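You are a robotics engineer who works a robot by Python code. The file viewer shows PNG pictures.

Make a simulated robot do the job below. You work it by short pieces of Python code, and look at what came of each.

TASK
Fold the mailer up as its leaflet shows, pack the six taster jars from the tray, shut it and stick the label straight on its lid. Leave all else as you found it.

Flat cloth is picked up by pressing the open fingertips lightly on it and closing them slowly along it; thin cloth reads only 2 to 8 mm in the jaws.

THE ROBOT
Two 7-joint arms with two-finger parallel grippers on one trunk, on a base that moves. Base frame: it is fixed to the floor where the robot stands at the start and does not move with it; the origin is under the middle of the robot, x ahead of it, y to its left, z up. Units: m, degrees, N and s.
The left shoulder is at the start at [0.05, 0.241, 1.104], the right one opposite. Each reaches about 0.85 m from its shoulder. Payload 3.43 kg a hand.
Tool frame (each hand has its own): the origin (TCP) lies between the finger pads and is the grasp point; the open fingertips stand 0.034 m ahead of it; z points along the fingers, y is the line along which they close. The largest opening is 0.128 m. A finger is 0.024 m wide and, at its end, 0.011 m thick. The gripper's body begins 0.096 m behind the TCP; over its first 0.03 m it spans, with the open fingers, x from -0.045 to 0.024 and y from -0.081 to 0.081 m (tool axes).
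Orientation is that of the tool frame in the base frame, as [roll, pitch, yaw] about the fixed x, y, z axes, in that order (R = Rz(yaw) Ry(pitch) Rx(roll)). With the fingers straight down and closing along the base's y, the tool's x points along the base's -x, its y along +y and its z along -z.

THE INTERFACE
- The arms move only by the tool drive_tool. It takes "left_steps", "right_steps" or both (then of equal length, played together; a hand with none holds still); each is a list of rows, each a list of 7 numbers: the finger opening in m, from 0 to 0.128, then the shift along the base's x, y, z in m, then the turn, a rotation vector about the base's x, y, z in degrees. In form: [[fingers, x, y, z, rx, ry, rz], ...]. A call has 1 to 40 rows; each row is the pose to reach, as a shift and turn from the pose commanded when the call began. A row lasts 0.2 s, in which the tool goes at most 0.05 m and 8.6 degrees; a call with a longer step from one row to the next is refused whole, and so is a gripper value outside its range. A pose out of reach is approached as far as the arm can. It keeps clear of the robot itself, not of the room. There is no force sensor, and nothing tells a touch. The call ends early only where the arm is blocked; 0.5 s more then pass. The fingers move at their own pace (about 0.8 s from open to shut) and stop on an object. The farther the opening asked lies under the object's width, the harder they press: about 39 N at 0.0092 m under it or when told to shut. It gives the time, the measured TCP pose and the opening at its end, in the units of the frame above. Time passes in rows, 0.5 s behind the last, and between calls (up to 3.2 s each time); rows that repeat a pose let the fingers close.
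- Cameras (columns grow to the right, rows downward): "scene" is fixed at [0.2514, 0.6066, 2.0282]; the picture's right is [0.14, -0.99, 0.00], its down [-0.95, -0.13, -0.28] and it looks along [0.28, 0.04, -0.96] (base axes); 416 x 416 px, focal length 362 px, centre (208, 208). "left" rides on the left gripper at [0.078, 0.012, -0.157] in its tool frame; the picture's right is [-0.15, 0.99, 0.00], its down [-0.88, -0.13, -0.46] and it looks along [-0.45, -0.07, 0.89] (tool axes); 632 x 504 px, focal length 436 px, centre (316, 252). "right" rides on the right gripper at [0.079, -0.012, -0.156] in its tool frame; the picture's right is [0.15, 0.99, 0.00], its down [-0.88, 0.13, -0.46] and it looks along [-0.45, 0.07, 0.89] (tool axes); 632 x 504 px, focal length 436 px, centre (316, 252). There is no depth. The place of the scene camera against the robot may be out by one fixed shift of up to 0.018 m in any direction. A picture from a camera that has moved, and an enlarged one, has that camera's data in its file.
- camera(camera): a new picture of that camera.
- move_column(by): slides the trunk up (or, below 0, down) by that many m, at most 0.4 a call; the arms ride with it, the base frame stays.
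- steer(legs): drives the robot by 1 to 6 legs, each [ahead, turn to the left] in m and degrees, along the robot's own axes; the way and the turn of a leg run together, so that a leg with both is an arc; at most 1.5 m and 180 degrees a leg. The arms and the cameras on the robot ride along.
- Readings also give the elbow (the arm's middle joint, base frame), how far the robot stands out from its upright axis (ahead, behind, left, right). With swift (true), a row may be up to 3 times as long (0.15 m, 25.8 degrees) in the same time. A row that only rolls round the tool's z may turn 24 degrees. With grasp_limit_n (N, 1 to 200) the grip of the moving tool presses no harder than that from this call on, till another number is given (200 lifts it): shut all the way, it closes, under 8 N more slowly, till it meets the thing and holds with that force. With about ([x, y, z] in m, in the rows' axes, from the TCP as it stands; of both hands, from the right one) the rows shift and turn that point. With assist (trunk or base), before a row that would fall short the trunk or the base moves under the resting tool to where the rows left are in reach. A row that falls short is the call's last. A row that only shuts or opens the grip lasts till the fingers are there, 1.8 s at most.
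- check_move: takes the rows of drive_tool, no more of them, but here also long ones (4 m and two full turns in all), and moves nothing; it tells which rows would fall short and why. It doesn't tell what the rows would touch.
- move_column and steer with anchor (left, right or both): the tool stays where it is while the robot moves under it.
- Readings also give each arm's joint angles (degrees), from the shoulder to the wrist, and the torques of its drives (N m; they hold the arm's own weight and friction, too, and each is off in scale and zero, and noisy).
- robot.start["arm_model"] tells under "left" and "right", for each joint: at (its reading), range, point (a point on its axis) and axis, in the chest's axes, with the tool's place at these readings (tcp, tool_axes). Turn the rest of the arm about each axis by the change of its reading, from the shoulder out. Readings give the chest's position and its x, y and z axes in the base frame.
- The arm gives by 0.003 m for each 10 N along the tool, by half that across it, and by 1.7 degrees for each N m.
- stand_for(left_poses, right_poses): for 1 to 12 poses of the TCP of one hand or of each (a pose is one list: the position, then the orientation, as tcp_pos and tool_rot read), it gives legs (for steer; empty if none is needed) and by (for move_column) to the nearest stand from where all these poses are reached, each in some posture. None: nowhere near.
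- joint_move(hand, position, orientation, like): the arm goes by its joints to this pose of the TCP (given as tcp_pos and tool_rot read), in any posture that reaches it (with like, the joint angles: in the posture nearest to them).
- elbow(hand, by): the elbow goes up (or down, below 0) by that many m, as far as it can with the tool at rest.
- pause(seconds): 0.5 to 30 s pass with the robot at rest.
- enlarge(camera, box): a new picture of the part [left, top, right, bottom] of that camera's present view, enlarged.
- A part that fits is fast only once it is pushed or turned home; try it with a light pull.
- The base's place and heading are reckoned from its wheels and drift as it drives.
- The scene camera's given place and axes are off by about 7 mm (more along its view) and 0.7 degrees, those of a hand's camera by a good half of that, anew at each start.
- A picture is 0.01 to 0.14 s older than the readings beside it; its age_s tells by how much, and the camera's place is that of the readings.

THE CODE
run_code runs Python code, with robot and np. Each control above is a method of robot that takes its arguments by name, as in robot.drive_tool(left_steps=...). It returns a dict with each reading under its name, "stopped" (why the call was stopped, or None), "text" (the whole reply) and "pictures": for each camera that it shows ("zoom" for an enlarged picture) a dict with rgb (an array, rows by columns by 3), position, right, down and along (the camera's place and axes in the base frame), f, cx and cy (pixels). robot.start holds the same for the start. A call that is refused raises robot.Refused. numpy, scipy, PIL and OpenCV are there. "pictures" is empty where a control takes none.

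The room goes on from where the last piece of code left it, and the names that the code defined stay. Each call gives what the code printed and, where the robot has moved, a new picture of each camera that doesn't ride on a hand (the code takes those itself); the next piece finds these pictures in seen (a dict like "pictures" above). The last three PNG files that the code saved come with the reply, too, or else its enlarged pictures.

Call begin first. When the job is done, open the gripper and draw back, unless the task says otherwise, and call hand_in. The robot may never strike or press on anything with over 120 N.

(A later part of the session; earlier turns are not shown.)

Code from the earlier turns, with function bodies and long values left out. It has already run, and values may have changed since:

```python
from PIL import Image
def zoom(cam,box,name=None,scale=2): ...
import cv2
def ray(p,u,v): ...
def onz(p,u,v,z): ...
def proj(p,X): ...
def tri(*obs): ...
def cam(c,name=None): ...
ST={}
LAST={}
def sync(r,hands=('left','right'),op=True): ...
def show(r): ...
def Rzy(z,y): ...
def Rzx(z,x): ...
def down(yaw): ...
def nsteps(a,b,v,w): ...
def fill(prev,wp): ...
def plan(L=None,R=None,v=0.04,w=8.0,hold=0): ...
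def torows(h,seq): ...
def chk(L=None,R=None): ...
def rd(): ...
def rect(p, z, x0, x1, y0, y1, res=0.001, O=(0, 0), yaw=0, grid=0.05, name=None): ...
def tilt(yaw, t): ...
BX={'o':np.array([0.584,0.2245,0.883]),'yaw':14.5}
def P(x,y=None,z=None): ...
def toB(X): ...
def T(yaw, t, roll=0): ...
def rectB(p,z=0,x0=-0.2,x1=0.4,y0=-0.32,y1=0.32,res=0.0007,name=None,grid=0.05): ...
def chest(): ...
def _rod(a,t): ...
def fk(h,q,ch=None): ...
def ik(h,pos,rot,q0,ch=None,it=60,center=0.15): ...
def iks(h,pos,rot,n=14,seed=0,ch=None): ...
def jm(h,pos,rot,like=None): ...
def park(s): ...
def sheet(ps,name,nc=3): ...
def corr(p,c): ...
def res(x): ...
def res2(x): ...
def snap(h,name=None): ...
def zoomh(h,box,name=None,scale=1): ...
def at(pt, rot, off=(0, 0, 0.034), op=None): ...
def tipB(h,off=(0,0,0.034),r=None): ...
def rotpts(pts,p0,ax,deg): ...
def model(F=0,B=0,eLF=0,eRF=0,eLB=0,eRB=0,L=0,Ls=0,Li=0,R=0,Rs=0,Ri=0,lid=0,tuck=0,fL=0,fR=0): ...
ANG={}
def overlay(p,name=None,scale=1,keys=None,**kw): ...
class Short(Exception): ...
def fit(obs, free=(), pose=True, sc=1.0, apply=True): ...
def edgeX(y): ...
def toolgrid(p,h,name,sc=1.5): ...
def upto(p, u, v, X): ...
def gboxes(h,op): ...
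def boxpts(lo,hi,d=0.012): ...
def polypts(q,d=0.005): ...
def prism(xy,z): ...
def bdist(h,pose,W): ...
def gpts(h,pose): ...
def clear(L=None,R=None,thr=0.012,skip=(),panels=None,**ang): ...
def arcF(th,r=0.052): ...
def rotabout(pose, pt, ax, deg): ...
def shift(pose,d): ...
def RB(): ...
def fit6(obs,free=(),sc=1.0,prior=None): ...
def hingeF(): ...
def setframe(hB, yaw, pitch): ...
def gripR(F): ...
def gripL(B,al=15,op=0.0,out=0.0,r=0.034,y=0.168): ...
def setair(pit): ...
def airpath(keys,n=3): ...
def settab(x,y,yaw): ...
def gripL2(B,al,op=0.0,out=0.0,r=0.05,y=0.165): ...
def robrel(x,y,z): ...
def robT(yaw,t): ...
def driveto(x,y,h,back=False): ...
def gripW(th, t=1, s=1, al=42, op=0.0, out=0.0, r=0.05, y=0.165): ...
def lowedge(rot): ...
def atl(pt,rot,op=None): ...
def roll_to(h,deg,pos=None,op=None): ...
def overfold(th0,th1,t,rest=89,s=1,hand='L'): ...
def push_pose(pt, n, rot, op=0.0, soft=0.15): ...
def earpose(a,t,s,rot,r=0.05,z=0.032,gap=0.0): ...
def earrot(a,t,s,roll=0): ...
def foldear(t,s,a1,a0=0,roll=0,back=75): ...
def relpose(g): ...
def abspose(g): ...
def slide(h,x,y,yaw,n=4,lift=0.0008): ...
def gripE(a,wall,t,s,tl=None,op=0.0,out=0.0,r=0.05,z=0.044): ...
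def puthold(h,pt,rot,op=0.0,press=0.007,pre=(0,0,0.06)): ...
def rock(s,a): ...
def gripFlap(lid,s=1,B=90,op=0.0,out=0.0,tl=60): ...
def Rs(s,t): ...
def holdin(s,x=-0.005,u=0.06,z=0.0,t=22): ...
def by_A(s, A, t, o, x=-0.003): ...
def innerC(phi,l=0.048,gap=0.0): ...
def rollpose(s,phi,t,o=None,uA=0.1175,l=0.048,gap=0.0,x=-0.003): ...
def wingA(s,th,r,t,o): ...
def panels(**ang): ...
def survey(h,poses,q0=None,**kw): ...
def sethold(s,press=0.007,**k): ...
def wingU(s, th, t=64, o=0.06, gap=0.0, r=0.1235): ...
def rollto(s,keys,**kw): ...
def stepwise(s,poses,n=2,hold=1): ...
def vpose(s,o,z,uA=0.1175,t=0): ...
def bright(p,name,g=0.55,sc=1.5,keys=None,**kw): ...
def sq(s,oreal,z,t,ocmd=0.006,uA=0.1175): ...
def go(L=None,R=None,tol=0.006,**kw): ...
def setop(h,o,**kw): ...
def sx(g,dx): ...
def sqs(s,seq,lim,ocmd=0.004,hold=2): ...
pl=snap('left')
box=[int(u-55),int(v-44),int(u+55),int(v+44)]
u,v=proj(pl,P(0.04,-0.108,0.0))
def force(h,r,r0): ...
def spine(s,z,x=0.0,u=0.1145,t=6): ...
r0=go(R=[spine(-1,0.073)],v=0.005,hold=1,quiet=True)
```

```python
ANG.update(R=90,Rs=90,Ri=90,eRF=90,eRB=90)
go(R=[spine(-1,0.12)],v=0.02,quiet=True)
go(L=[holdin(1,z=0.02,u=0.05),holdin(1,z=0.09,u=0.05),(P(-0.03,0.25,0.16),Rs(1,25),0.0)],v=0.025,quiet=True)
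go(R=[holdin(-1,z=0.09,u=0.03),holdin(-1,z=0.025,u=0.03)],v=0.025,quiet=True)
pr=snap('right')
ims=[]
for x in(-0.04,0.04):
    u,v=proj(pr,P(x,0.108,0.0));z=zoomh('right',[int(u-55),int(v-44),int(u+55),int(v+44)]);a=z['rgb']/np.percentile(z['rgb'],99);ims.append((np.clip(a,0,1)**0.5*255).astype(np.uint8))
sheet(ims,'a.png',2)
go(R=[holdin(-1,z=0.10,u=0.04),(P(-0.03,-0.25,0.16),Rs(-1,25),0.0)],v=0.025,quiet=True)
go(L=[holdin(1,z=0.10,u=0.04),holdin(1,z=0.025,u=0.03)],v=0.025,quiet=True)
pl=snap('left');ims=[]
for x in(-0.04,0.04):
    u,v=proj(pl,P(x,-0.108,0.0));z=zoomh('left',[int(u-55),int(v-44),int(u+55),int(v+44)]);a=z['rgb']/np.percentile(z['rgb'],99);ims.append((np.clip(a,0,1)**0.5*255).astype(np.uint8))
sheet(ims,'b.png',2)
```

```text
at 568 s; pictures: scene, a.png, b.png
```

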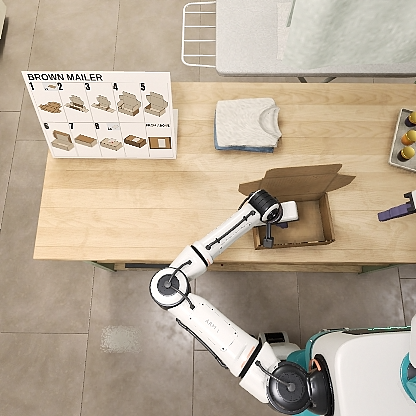

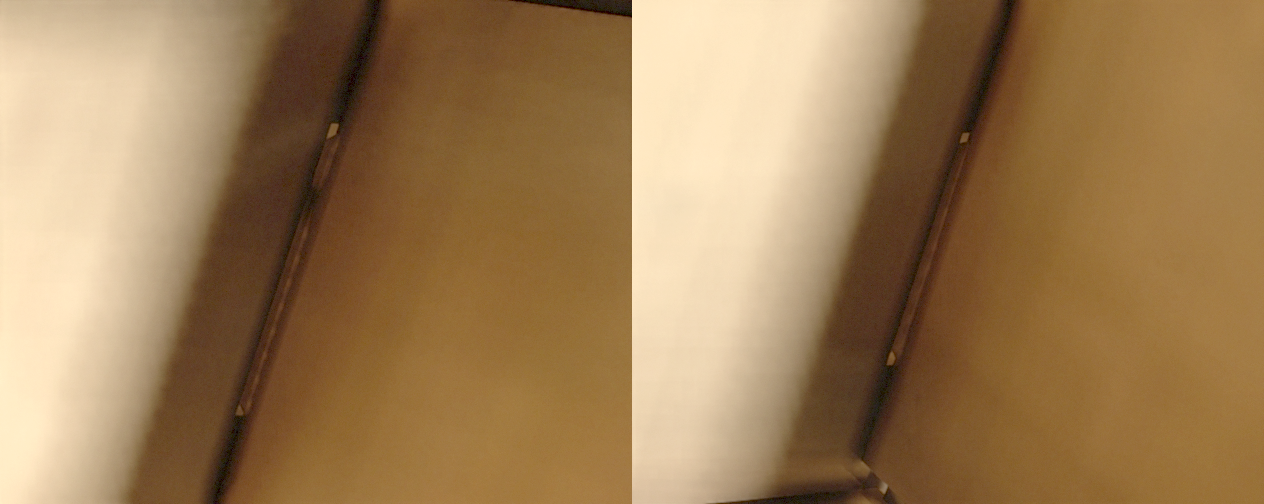

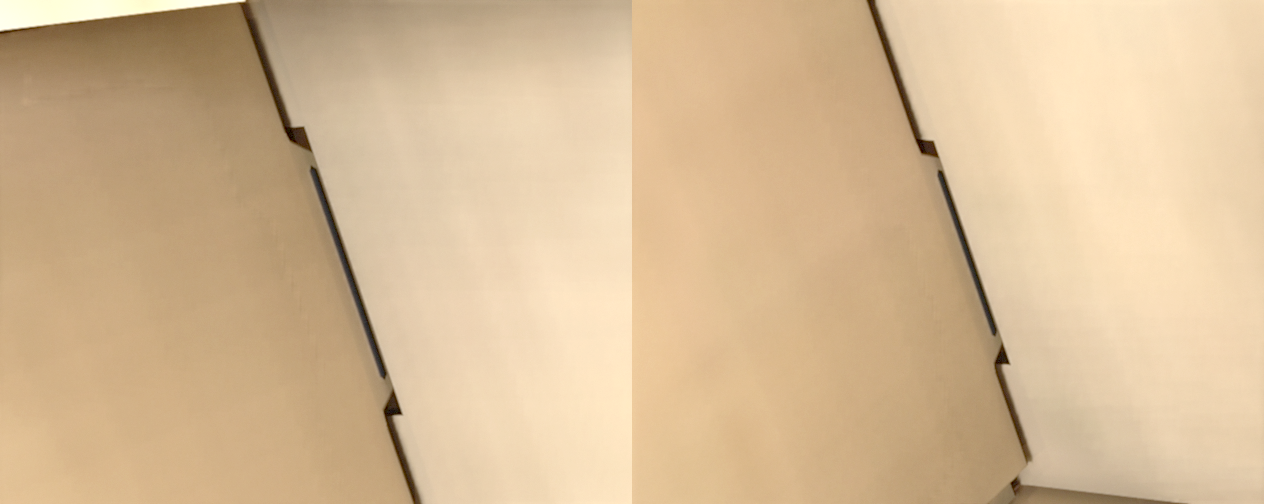

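```python
u,v=proj(pl,P(-0.04,-0.108,0.0));box=[int(u-55),int(v-44),int(u+55),int(v+44)]
def tabview():
    z=zoomh('left',box);a=z['rgb']/np.percentile(z['rgb'],99);return (np.clip(a,0,1)**0.5*255).astype(np.uint8)
go(R=[spine(-1,0.13,u=0.13),spine(-1,0.085),spine(-1,0.076)],v=0.02,quiet=True)
r0=go(R=[spine(-1,0.073,u=0.1155)],v=0.005,hold=1,quiet=True);ims=[tabview()]
for z,u_ in((0.064,0.1155),(0.058,0.1175),(0.054,0.1185),(0.050,0.1195)):
    r=go(R=[spine(-1,z,u=u_)],v=0.004,hold=1,quiet=True,tol=0.024);F=force('right',r,r0)
    print(z,toB(r['right_tcp_pos'])-toB(ST['right'][0]),tipB('right'),F);ims.append(tabview())
    if F[2]<-34: break
go(R=[spine(-1,0.075,u=0.1155)],v=0.008,quiet=True);ims.append(tabview())
sheet(ims,'a.png',3)
```

```text
0.064 [-0.0004  0.0014  0.0052] [-0.0006 -0.1037  0.0703] [ 0.4  0.4 -6.5]
0.058 [-0.0012  0.0031  0.0097] [-0.0012 -0.1038  0.0688] [  1.7   0.5 -17.7]
0.054 [-0.0013  0.0036  0.0134] [-0.0011 -0.1042  0.0685] [  1.7  -0.9 -21.5]
0.05 [-0.0005  0.0056  0.0166] [-0.0003 -0.1032  0.0677] [  2.5  -0.4 -26.6]
at 575 s; pictures: scene, a.png
```

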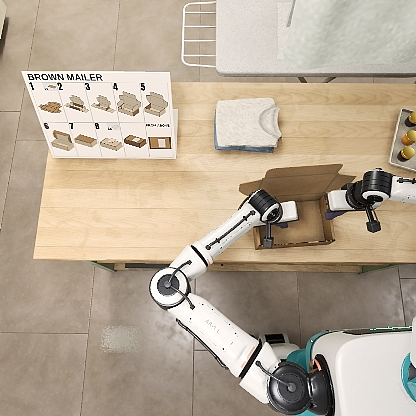

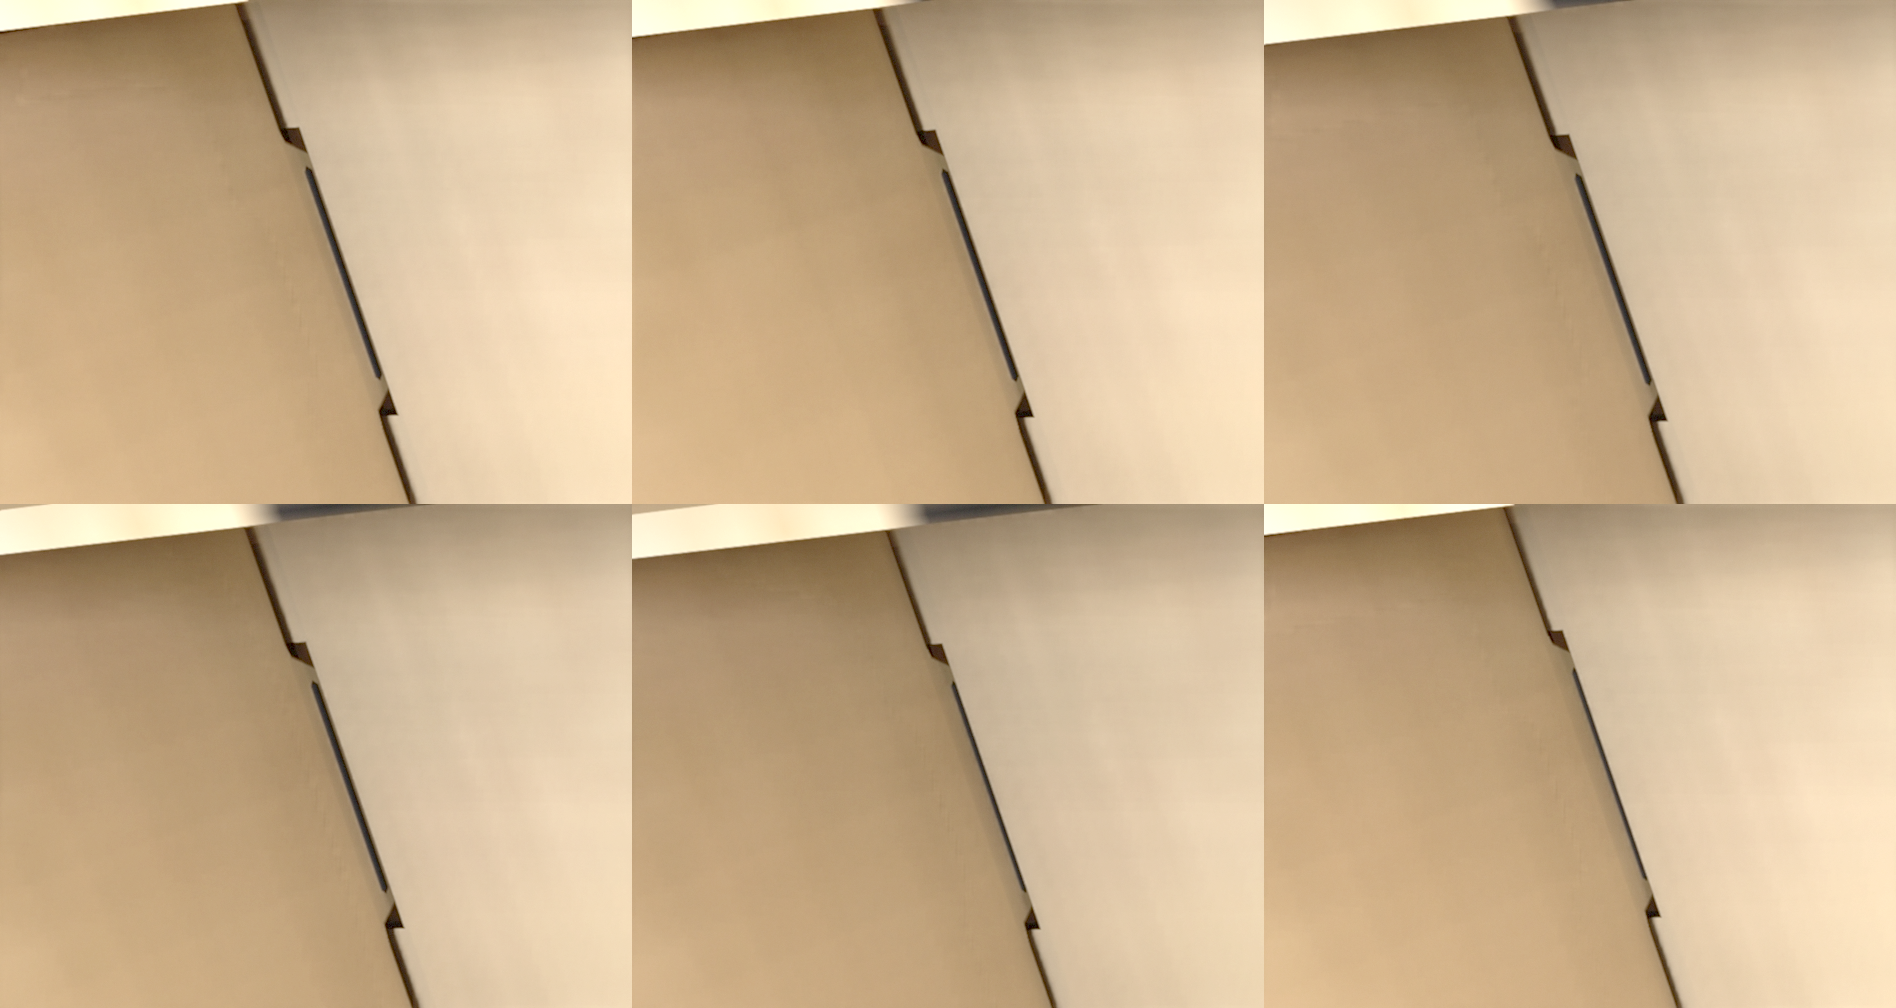

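```python
r0=go(R=[spine(-1,0.073,u=0.1155)],v=0.005,hold=1,quiet=True);ims=[tabview()]
for z,u_ in((0.060,0.117),(0.050,0.1195),(0.046,0.1205),(0.043,0.1213)):
    r=go(R=[spine(-1,z,u=u_)],v=0.004,hold=1,quiet=True,tol=0.028);F=force('right',r,r0)
    print(z,toB(r['right_tcp_pos'])-toB(ST['right'][0]),tipB('right'),F);ims.append(tabview())
    if F[2]<-38: break
go(R=[spine(-1,0.075,u=0.1155)],v=0.008,quiet=True);ims.append(tabview())
sheet(ims,'a.png',3)
```

```text
0.06 [-0.0003  0.003   0.0063] [-0.0002 -0.1035  0.0674] [  1.    1.  -13.7]
0.05 [-0.0004  0.0044  0.0152] [-0.0001 -0.1044  0.0663] [  2.5   0.2 -26.8]
0.046 [-0.0025  0.004   0.0188] [-0.0022 -0.1057  0.0659] [  3.2  -0.5 -30.8]
0.043 [0.0002 0.0059 0.0208] [ 0.0005 -0.1047  0.0649] [  3.7   0.7 -35.5]
at 581 s; pictures: scene, a.png
```

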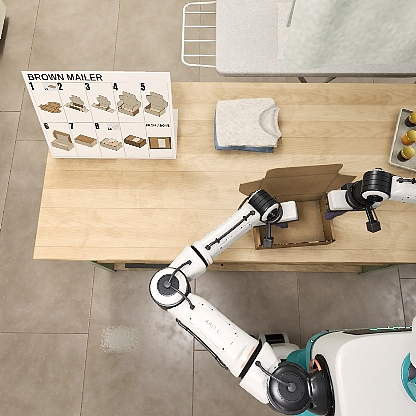

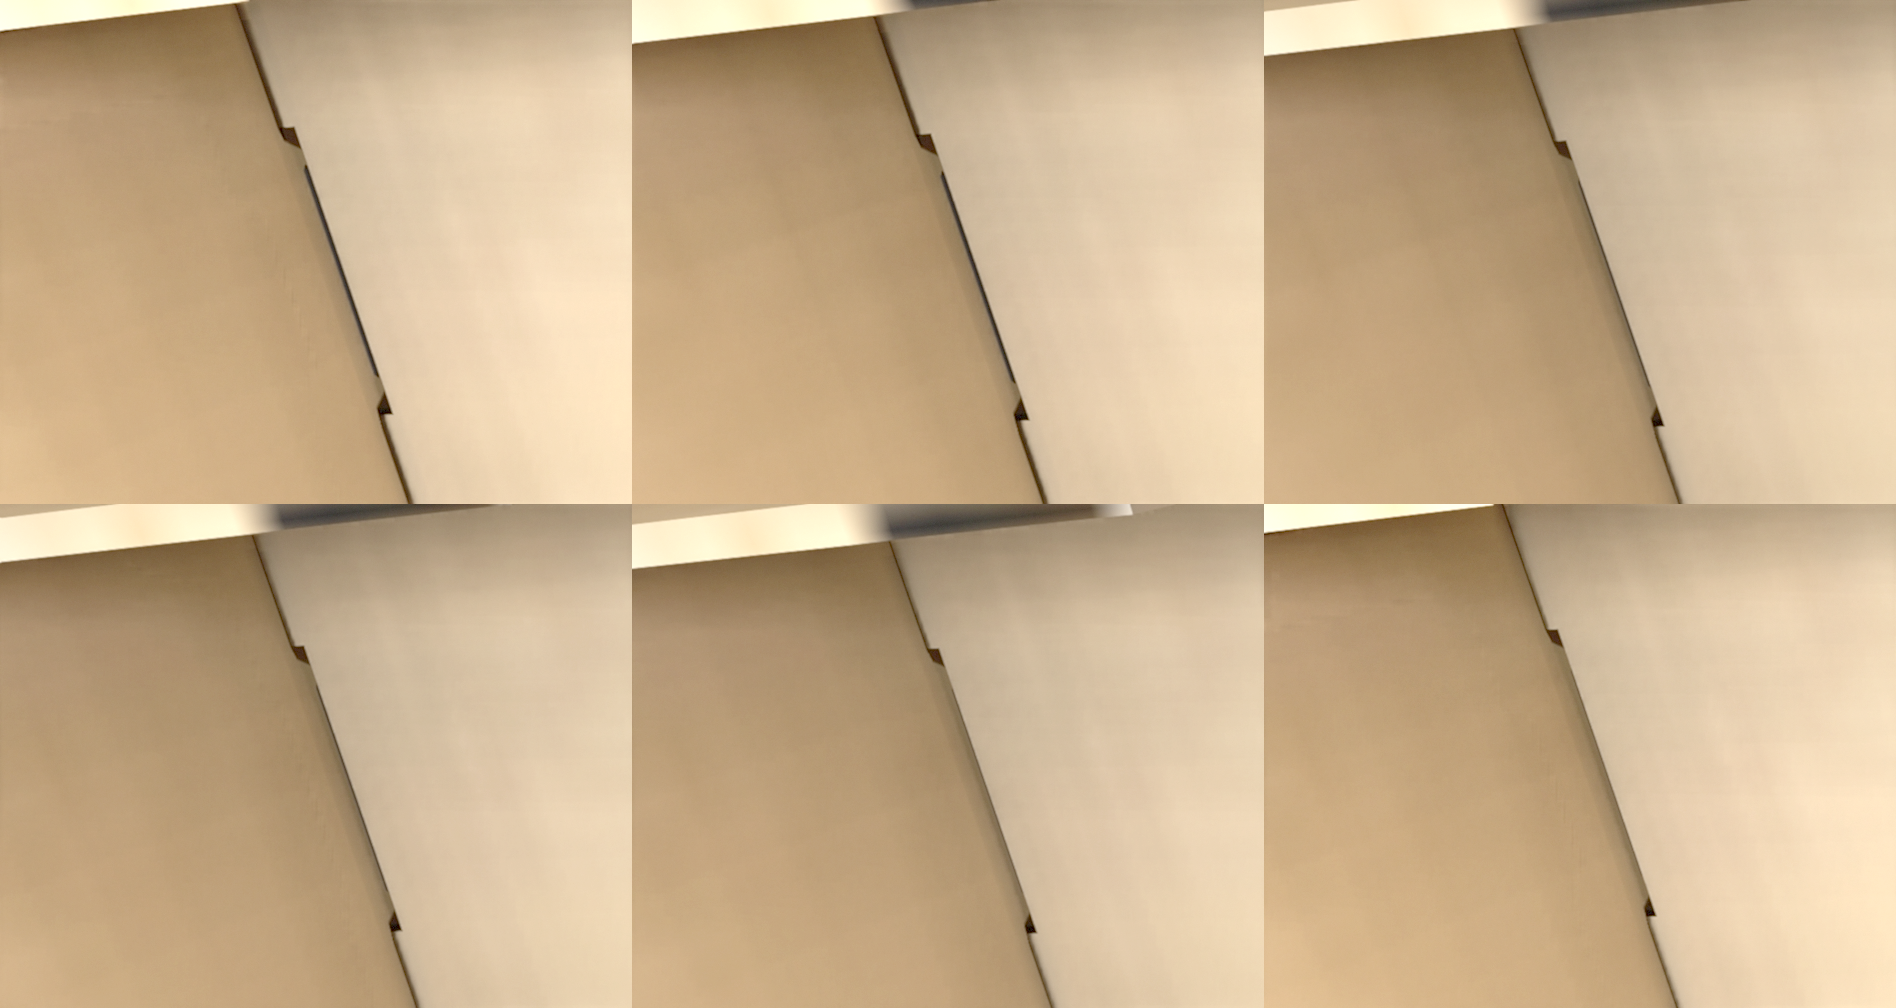

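```python
go(R=[spine(-1,0.10,u=0.118)],v=0.02,quiet=True)
go(L=[holdin(1,z=0.10,u=0.04),(P(-0.08,0.25,0.18),Rs(1,20),0.0)],v=0.025,quiet=True)
setop('right',0.03)
go(R=[sq(-1,0.0095,0.09,0,0.03),sq(-1,0.0095,0.03,0,0.03)],v=0.02,quiet=True)
go(R=[sq(-1,0.0095,0.03,0,0.003)],hold=5,grasp_limit_n=12,quiet=True);print(LAST['r']['right_opening'])
slide('right',0.635,0.325,10)
setop('right',0.03,grasp_limit_n=200)
go(R=[shift(ST['right'],(0,0,0.08))],v=0.025,quiet=True)
go(R=[(P(-0.06,-0.12,0.20),T(10,10),0.1)],quiet=True)
overlay(snap('right'),'a.png',1.5)
r=LAST['r'];print(r['robot x, y, heading'],r['stands out'],r['trunk travel left (down, up)'])
```

```text
0.0088
[0.1393, 0.1814, 11.8] [0.478, 0.28, 0.608, 0.428] [-0.404, -0.003]
at 599 s; pictures: scene, a.png
```

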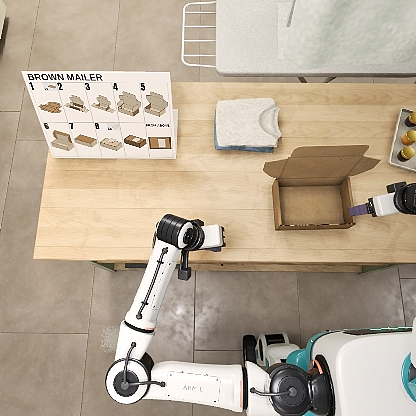

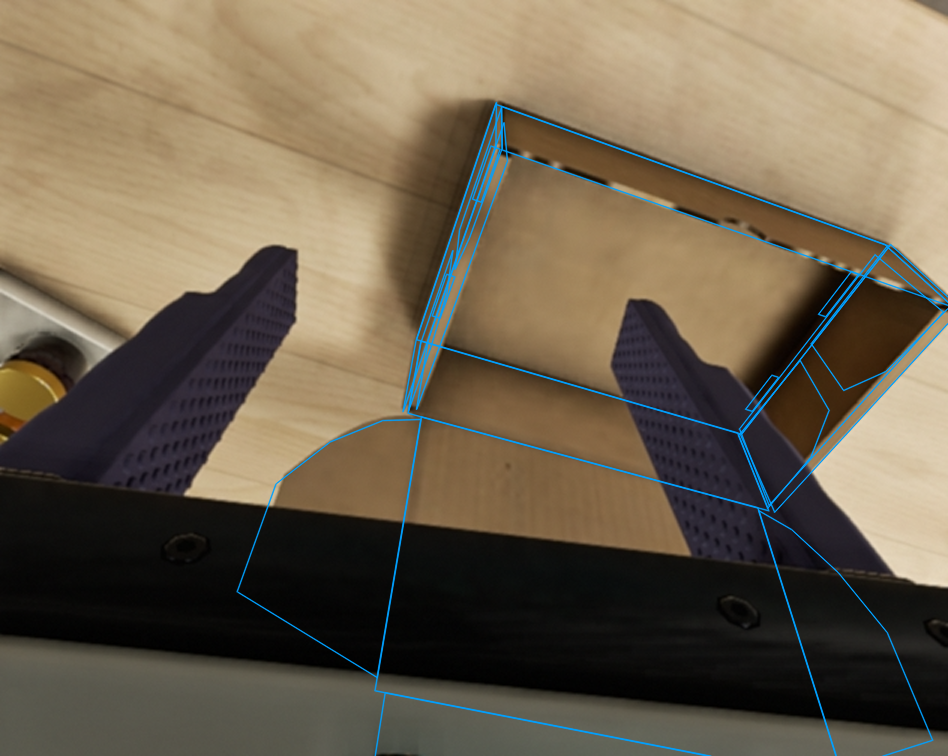

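```python
go(R=[(robrel(0.27,-0.30,1.10),robT(80,12),0.128)],quiet=True)
p1=snap('right')
def lines(p,name):
    im=cv2.resize(p['rgb'],None,fx=1.5,fy=1.5)
    for x,c in((0.15,(0,255,0)),(0.20,(255,255,0)),(0.25,(255,0,0))):
        for z in(0.3,0.6,0.88):
            uv=proj(p,[robrel(x,y,z) for y in(-0.15,0.3)])*1.5;cv2.line(im,tuple(uv[0].astype(int).tolist()),tuple(uv[1].astype(int).tolist()),c,1)
    Image.fromarray(im).save(name)
lines(p1,'a.png')
g=ST['right'];go(R=[(robrel(0.20,-0.36,1.10),robT(90,20),0.128)],quiet=True)
p2=snap('right');lines(p2,'b.png');print(LAST['r']['stands out'])
```

```text
[0.417, 0.28, 0.608, 0.589]
at 602 s; pictures: scene, a.png, b.png
```

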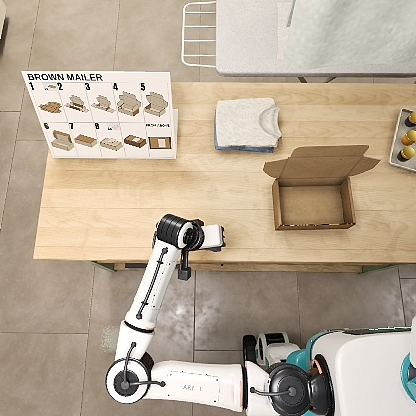

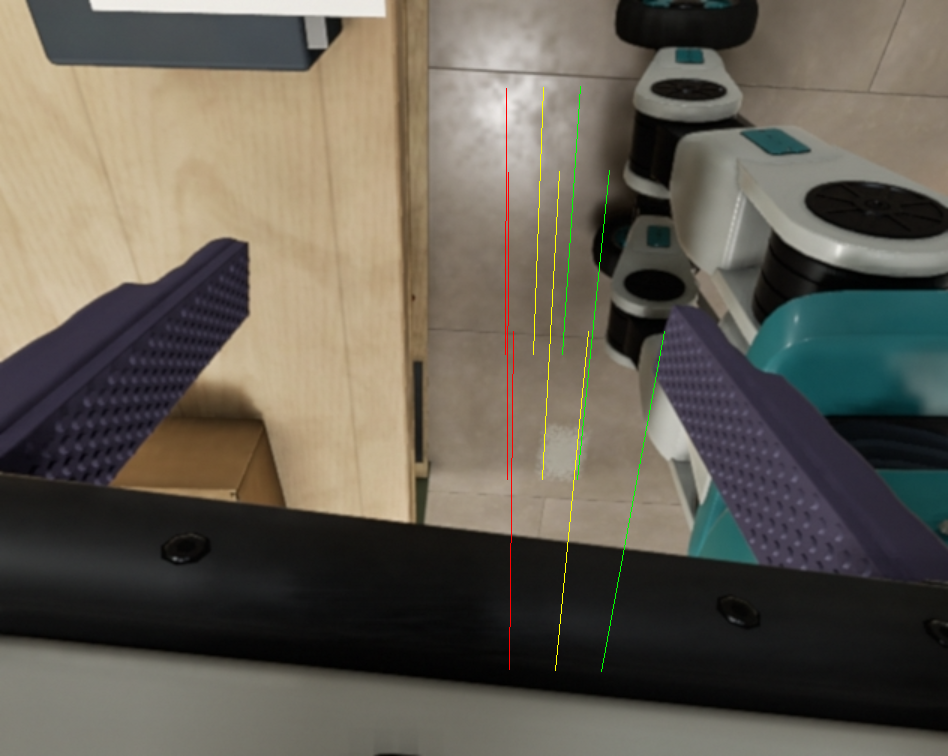

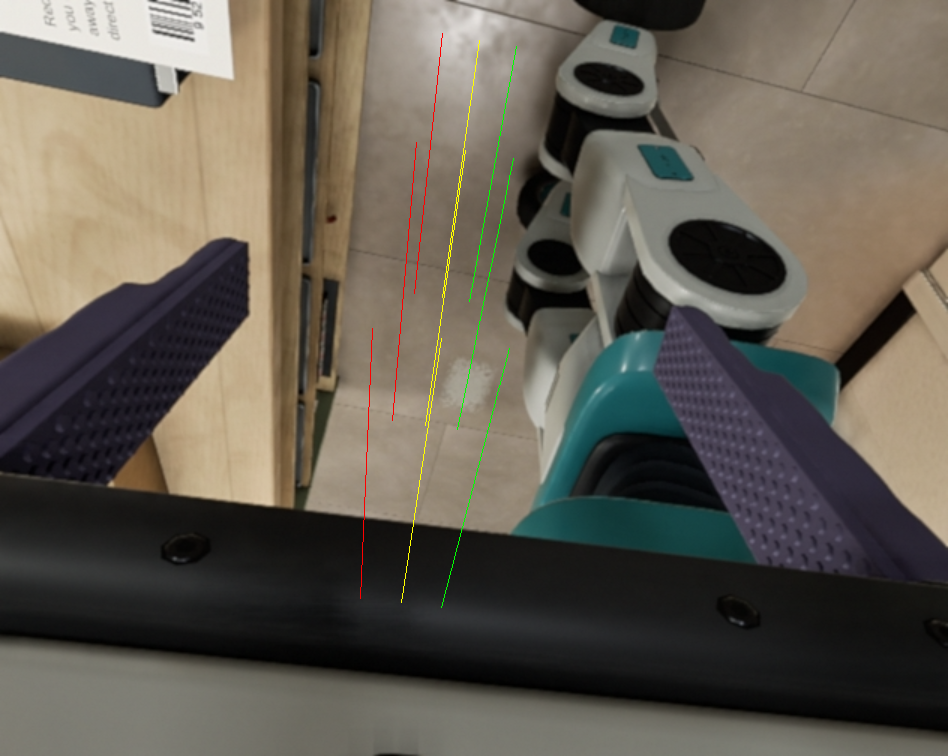

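```python
go(R=[(robrel(0.36,-0.27,1.12),robT(30,15),0.128)],L=[(robrel(0.28,0.42,1.12),robT(-20,10),0.0)],quiet=True)
r=robot.steer(legs=[[0.11,0],[0,-3.5]]);LAST['r']=r;sync(r,op=False);print(r['robot x, y, heading'],r['stopped'])
def WT(yaw,t): return tilt(yaw,t)
go(R=[(np.array([0.80,-0.03,1.09]),WT(0,20),0.128)])
j1=snap('right','a.png')
go(R=[(np.array([0.86,-0.04,1.03]),WT(-5,22),0.128)])
j2=snap('right','b.png')
go(R=[(np.array([0.84,-0.10,1.03]),WT(25,30),0.128)])
j3=snap('right','c.png')
```

```text
[0.2393, 0.2022, 11.5] stopped in leg 1: the robot was blocked (the scanner: something stands in the base's way); the commanded pose is now the measured one
left [0.4214, 0.668, 1.1201] [-179.4, 10.2, 171.9] op 0.0001 err mm [0.1 0.  0. ] deg [ 0.1 -0.   0. ] q [97.2, 105.5, -68.7, 129.6, 106.5, -102.5, 7.4]
right [0.8003, -0.0293, 1.0926] [-179.9, 19.7, 179.8] op 0.1281 err mm [0.3 0.7 2.6] deg [-0.1  0.3 -0.2] q [105.5, 64.0, -94.1, 107.0, 83.1, -86.2, 54.7]
left [0.4213, 0.668, 1.1202] [-179.3, 10.2, 171.9] op 0.0001 err mm [0.  0.  0.1] deg [0. 0. 0.] q [97.2, 105.5, -68.7, 129.5, 106.5, -102.5, 7.4]
right [0.8604, -0.0395, 1.0321] [-179.6, 21.9, 175.3] op 0.1281 err mm [0.4 0.5 2.1] deg [-0.4  0.1  0.2] q [97.3, 58.9, -96.5, 95.4, 75.8, -76.7, 54.8]
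left [0.4213, 0.6682, 1.1201] [-179.3, 10.2, 171.9] op 0.0001 err mm [0.  0.2 0. ] deg [0. 0. 0.] q [97.2, 105.5, -68.7, 129.5, 106.5, -102.5, 7.4]
right [0.8402, -0.0984, 1.0334] [-179.7, 30.2, -154.9] op 0.1281 err mm [0.2 1.6 3.4] deg [-0.2 -0.3 -0.1] q [93.8, 78.2, -93.3, 101.3, 85.0, -60.7, 11.1]
at 613 s; pictures: scene, a.png, b.png, c.png
```

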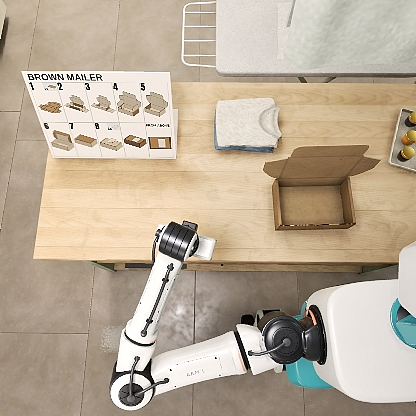

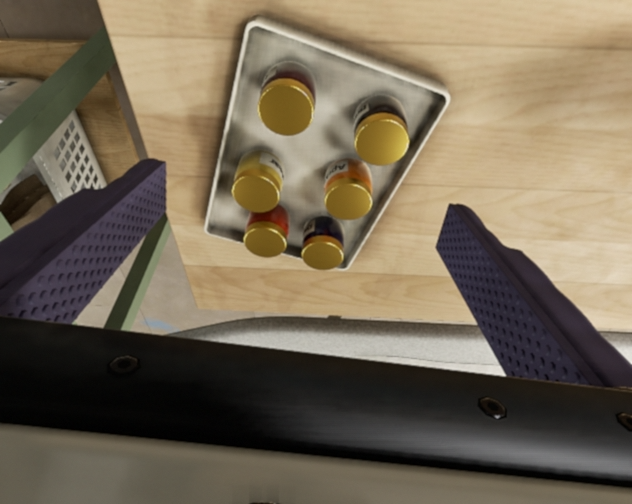

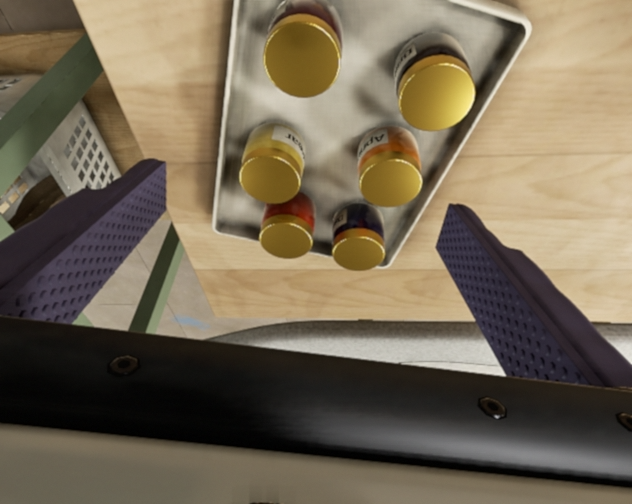

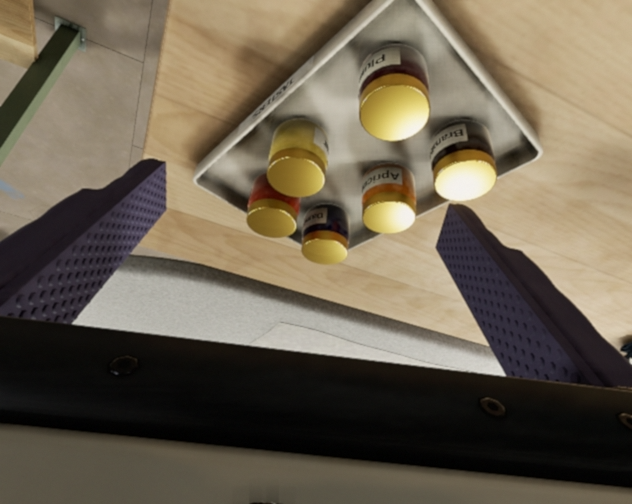

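```python
print(ST); print(BX); print(ANG)
px={'plum':[(286,106),(302,62),(395,112)],'bramble':[(381,138),(436,97),(464,178)],'pear':[(257,190),(271,177),(296,174)],'apricot':[(349,197),(390,182),(389,215)],'red':[(265,240),(286,239),(272,219)],'damson':[(322,252),(358,251),(324,248)]}
for k,v in px.items():
    print(k, tri(*[(p,*uv) for p,uv in zip([j1,j2,j3],v)]))
```

```text
{'left': [array([0.4213, 0.668 , 1.1201]), Rotation.from_matrix(array([[-0.9744,  0.143 ,  0.1736],
                            [ 0.1387,  0.9896, -0.037 ],
                            [-0.1771, -0.012 , -0.9841]])), 0.0], 'right': [array([ 0.84, -0.1 ,  1.03]), Rotation.from_matrix(array([[-0.7849, -0.4226,  0.4532],
                            [-0.366 ,  0.9063,  0.2113],
                            [-0.5   ,  0.    , -0.866 ]])), 0.128]}
{'o': array([0.635, 0.325, 0.884]), 'yaw': np.float64(10.0), 'pitch': 0, 'roll': 0}
{'F': np.float64(89.7), 'eLF': 90, 'eRF': 90, 'L': 90, 'B': np.float64(88.3), 'lid': -4, 'eLB': 90, 'eRB': 90, 'R': 90, 'Ls': 90, 'Li': 90, 'Rs': 90, 'Ri': 90}
plum (array([ 0.8393, -0.0513,  0.9271]), [0.0024, 0.0012, 0.0012])
bramble (array([0.854 , 0.0222, 0.9253]), [0.0022, 0.0008, 0.0016])
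pear (array([ 0.9213, -0.0698,  0.9238]), [0.0014, 0.0001, 0.0014])
apricot (array([0.9145, 0.0087, 0.9256]), [0.0026, 0.0009, 0.0017])
red (array([ 0.979 , -0.0594,  0.9246]), [0.0005, 0.0005, 0.0001])
damson (array([ 0.9871, -0.0034,  0.9236]), [0.0014, 0.0005, 0.001])
at 613 s; pictures: none, as the robot has not moved
```

```python
p=snap('right'); Image.fromarray(cv2.resize(p['rgb'],None,fx=2,fy=2,interpolation=cv2.INTER_CUBIC)).save('a.png')
zoom('scene',[15,60,185,170],'b.png')
s=robot.camera(camera='scene')['pictures']['scene']; Image.fromarray(cv2.resize(s['rgb'],None,fx=2.5,fy=2.5,interpolation=cv2.INTER_CUBIC)).save('c.png')
```

```text
at 613 s; pictures: a.png, b.png, c.png
```

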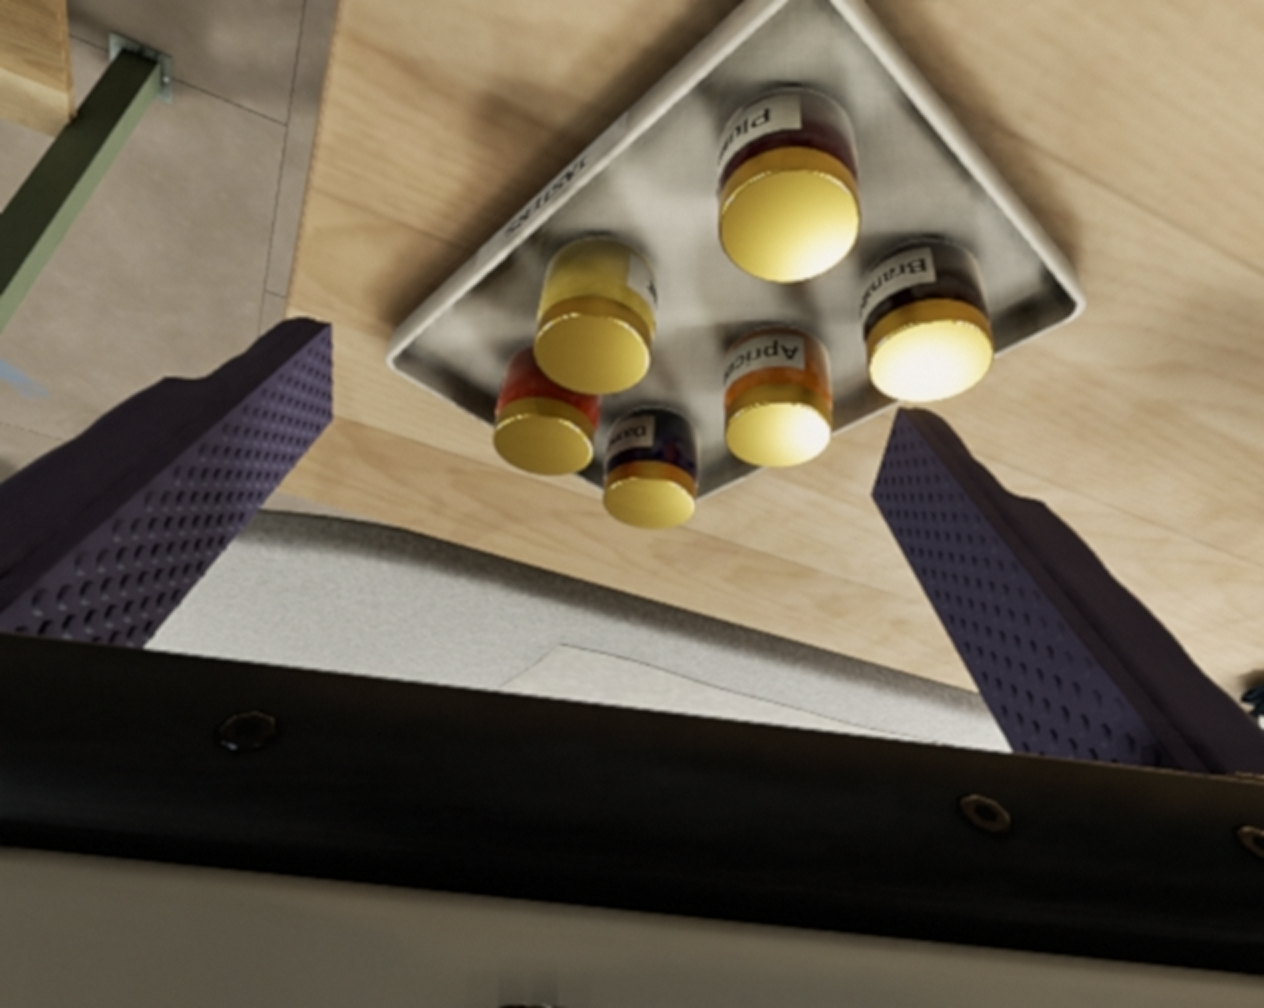

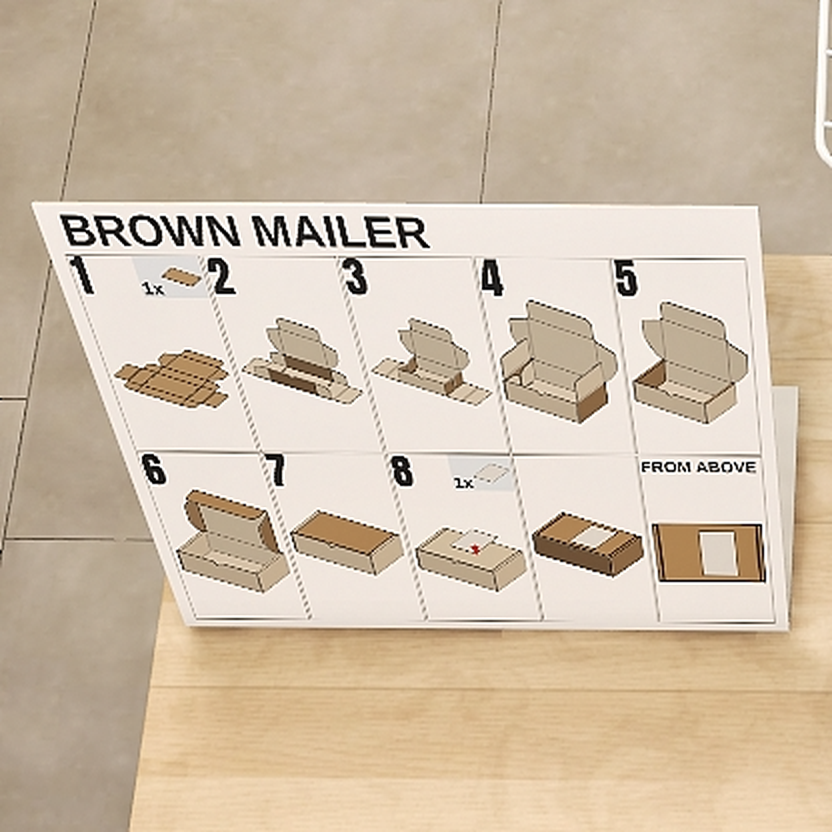

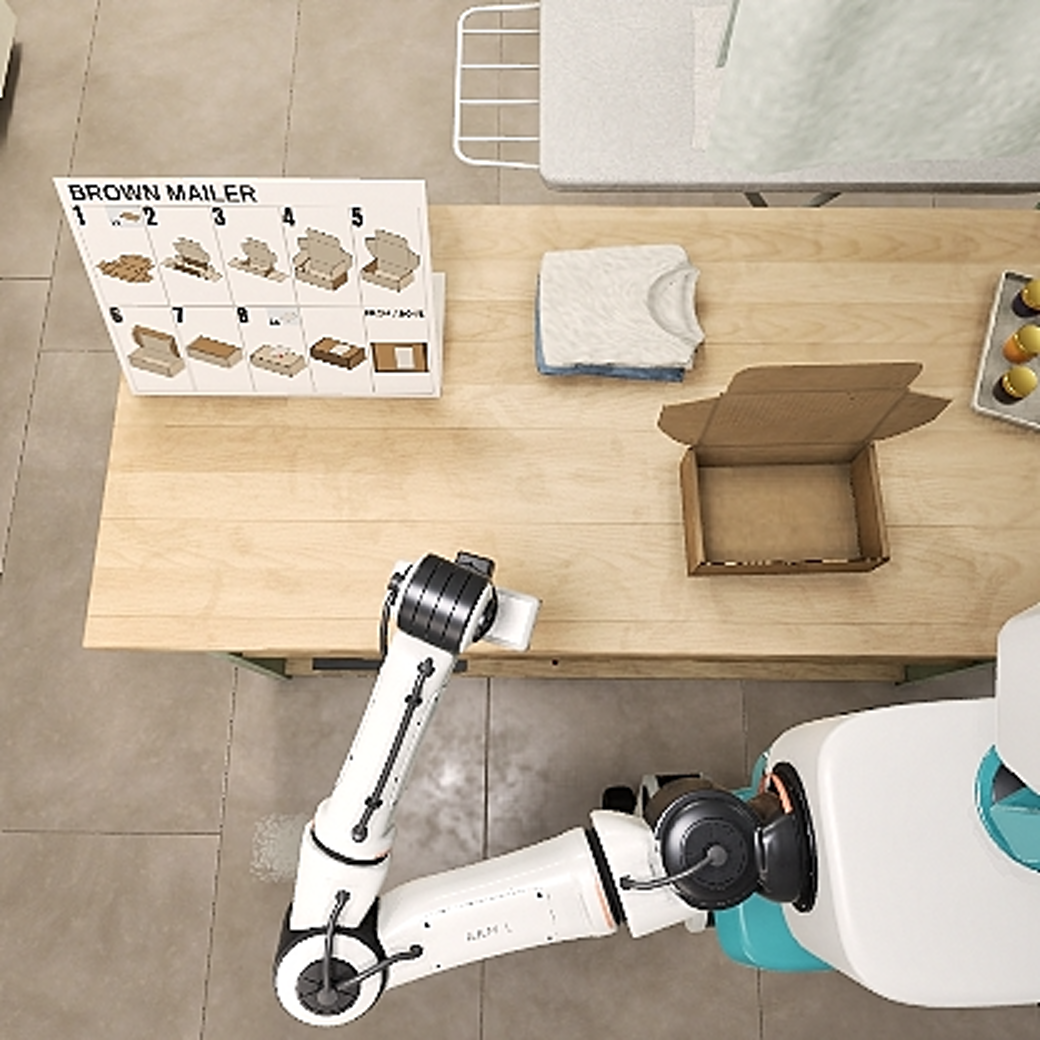

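```python
JP={k:tri(*[(p,*uv) for p,uv in zip([j1,j2,j3],v)])[0] for k,v in px.items()}
def jov(p,J,d=0.04,zt=0.925,zb=0.885,sc=2):
    im=cv2.resize(p['rgb'],None,fx=sc,fy=sc,interpolation=cv2.INTER_CUBIC)
    a=np.linspace(0,2*np.pi,40)
    for k,c in J.items():
        for z in (zt,zb):
            W=np.c_[c[0]+d/2*np.cos(a),c[1]+d/2*np.sin(a),a*0+z]
            cv2.polylines(im,[np.round((proj(p,W)*sc-0.5)*16).astype(np.int32)],True,(0,160,255),1,cv2.LINE_AA,4)
    return im
for n,p in zip('abc',[j1,j2,j3]): Image.fromarray(jov(p,JP)[:700,300:1100]).save(n+'.png'); print(p['position'],p['along'])
```

```text
[ 0.6789 -0.0355  1.2155] [ 0.7236  0.0618 -0.6874]
[ 0.7352 -0.0358  1.1509] [ 0.75    0.0004 -0.6614]
[ 0.7167 -0.1639  1.1354] [ 0.729   0.4103 -0.5479]
at 613 s; pictures: a.png, b.png, c.png
```

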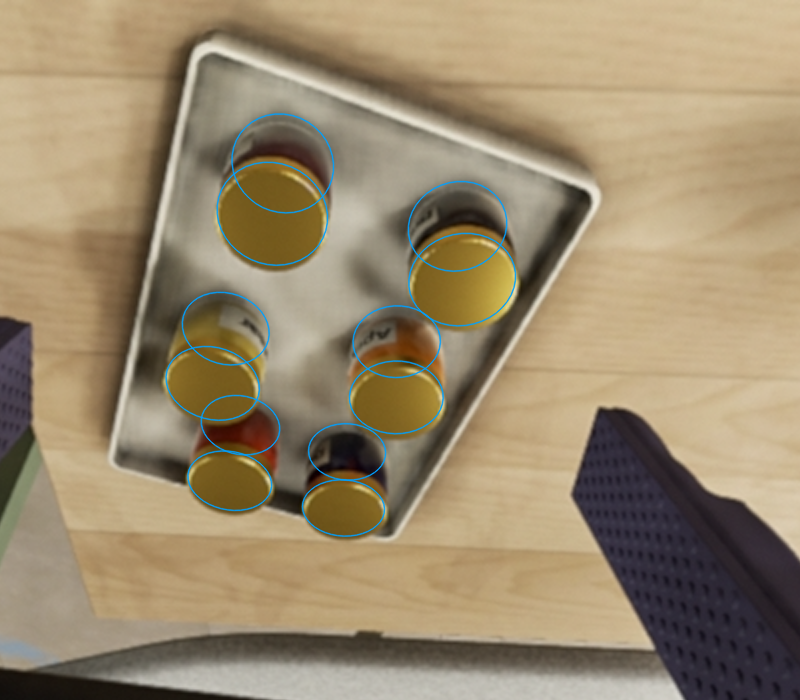

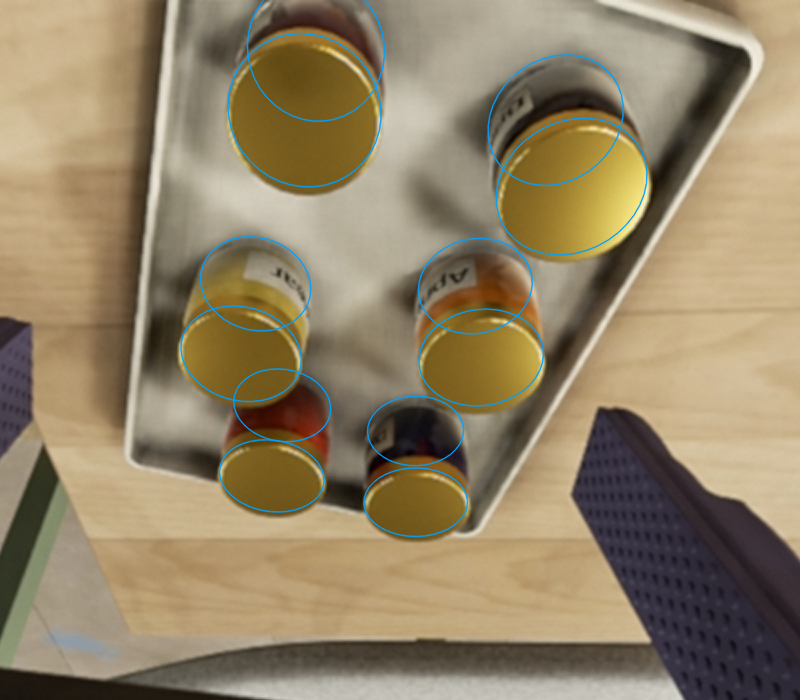

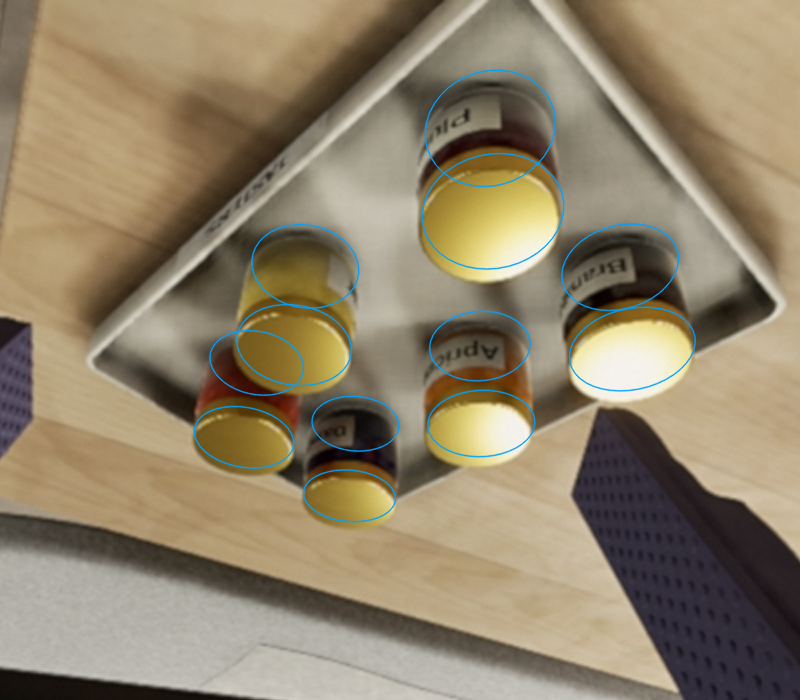

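```python
cv=lambda u,v:((u+300)/2,v/2)
print(tri((j1,*cv(596,193)),(j2,*cv(757,55)),(j3,*cv(780,305))))
print(tri((j1,*cv(114,462)),(j2,*cv(130,459)),(j3,*cv(92,360))))
zr=0.9
for n,uv in dict(nr=(210,42),nl=(596,193),fl=(390,536),fr=(114,462)).items(): print(n,onz(j1,*cv(*uv),zr))
r=LAST['r']; print({k:v for k,v in r.items() if k not in('pictures','text')})
```

```text
(array([0.8248, 0.068 , 0.8983]), [0.0007, 0.0003, 0.0003])
(array([ 1.0012, -0.1212,  0.9008]), [0.0004, 0.0003, 0.0002])
nr [ 0.7929 -0.0794  0.9   ]
nl [0.8233 0.0672 0.9   ]
fl [1.0299 0.0275 0.9   ]
fr [ 1.0019 -0.121   0.9   ]
{'stopped': None, 'clock': 613.3, 'left_tcp_pos': [0.4213, 0.6682, 1.1201], 'left_tool_rot': [-179.3, 10.2, 171.9], 'left_opening': 0.0001, 'left_joint angles': [97.2, 105.5, -68.7, 129.5, 106.5, -102.5, 7.4], 'left_joint torques': [3.2, -1.38, 3.85, -0.83, 0.02, 0.12, 0.03], 'left_elbow': [0.1106, 0.7321, 1.2311], 'right_tcp_pos': [0.8402, -0.0984, 1.0334], 'right_tool_rot': [-179.7, 30.2, -154.9], 'right_opening': 0.1281, 'right_joint angles': [93.8, 78.2, -93.3, 101.3, 85.0, -60.7, 11.1], 'right_joint torques': [10.96, -0.94, 5.69, 0.06, -0.15, 0.32, -0.02], 'right_elbow': [0.4728, -0.3002, 1.2364], "right joints allow a turn about the tool's z of": [160.0, -180.0], 'trunk travel left (down, up)': [-0.403, -0.002], 'robot x, y, heading': [0.2393, 0.2022, 11.5], 'stands out': [0.576, 0.28, 0.607, 0.599], 'chest position': [0.2354, 0.2018, 1.2324], 'chest axes': [[0.9797, 0.2007, 0.0], [-0.2007, 0.9797, -0.0001], [0.0, 0.0001, 1.0]]}
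at 613 s; pictures: none, as the robot has not moved
```

```python
p=snap('right'); 
# finger silhouette in tool frame
r=LAST['r']
```

```text
at 613 s; pictures: none, as the robot has not moved
```

```python
def jpose(c,yaw,t,zg=0.917,back=0.0,up=0.0,op=None):
    Rr=tilt(yaw,t); G=np.array([c[0],c[1],zg+up])
    return (G-Rr.apply([0,0,0.022+back]),Rr,op)
def jlook(name='a.png',J=None,box=(200,0,1100,800)):
    p=snap('right'); im=jov(p,J or JP,d=0.042,zt=0.927); Image.fromarray(im[box[1]:box[3],box[0]:box[2]]).save(name); return p
g=jpose(JP['plum'],-5,20,up=0.045,op=0.06)
r=go(R=[(np.array([0.82,-0.07,1.02]),tilt(5,24),0.06),g],hold=2,grasp_limit_n=200)
print(g[0]); pa=jlook()
```

```text
left [0.4213, 0.668, 1.1201] [-179.3, 10.2, 171.9] op 0.0001 err mm [0. 0. 0.] deg [0. 0. 0.] q [97.3, 105.3, -68.4, 129.4, 106.7, -102.9, 7.5]
right [0.8322, -0.0498, 0.9857] [-179.8, 20.0, 175.0] op 0.0602 err mm [0.4 0.9 3. ] deg [-0.2  0.  -0.1] q [94.1, 62.9, -99.4, 100.6, 73.8, -72.8, 57.5]
[ 0.8318 -0.0507  0.9827]
at 615 s; pictures: scene, a.png
```

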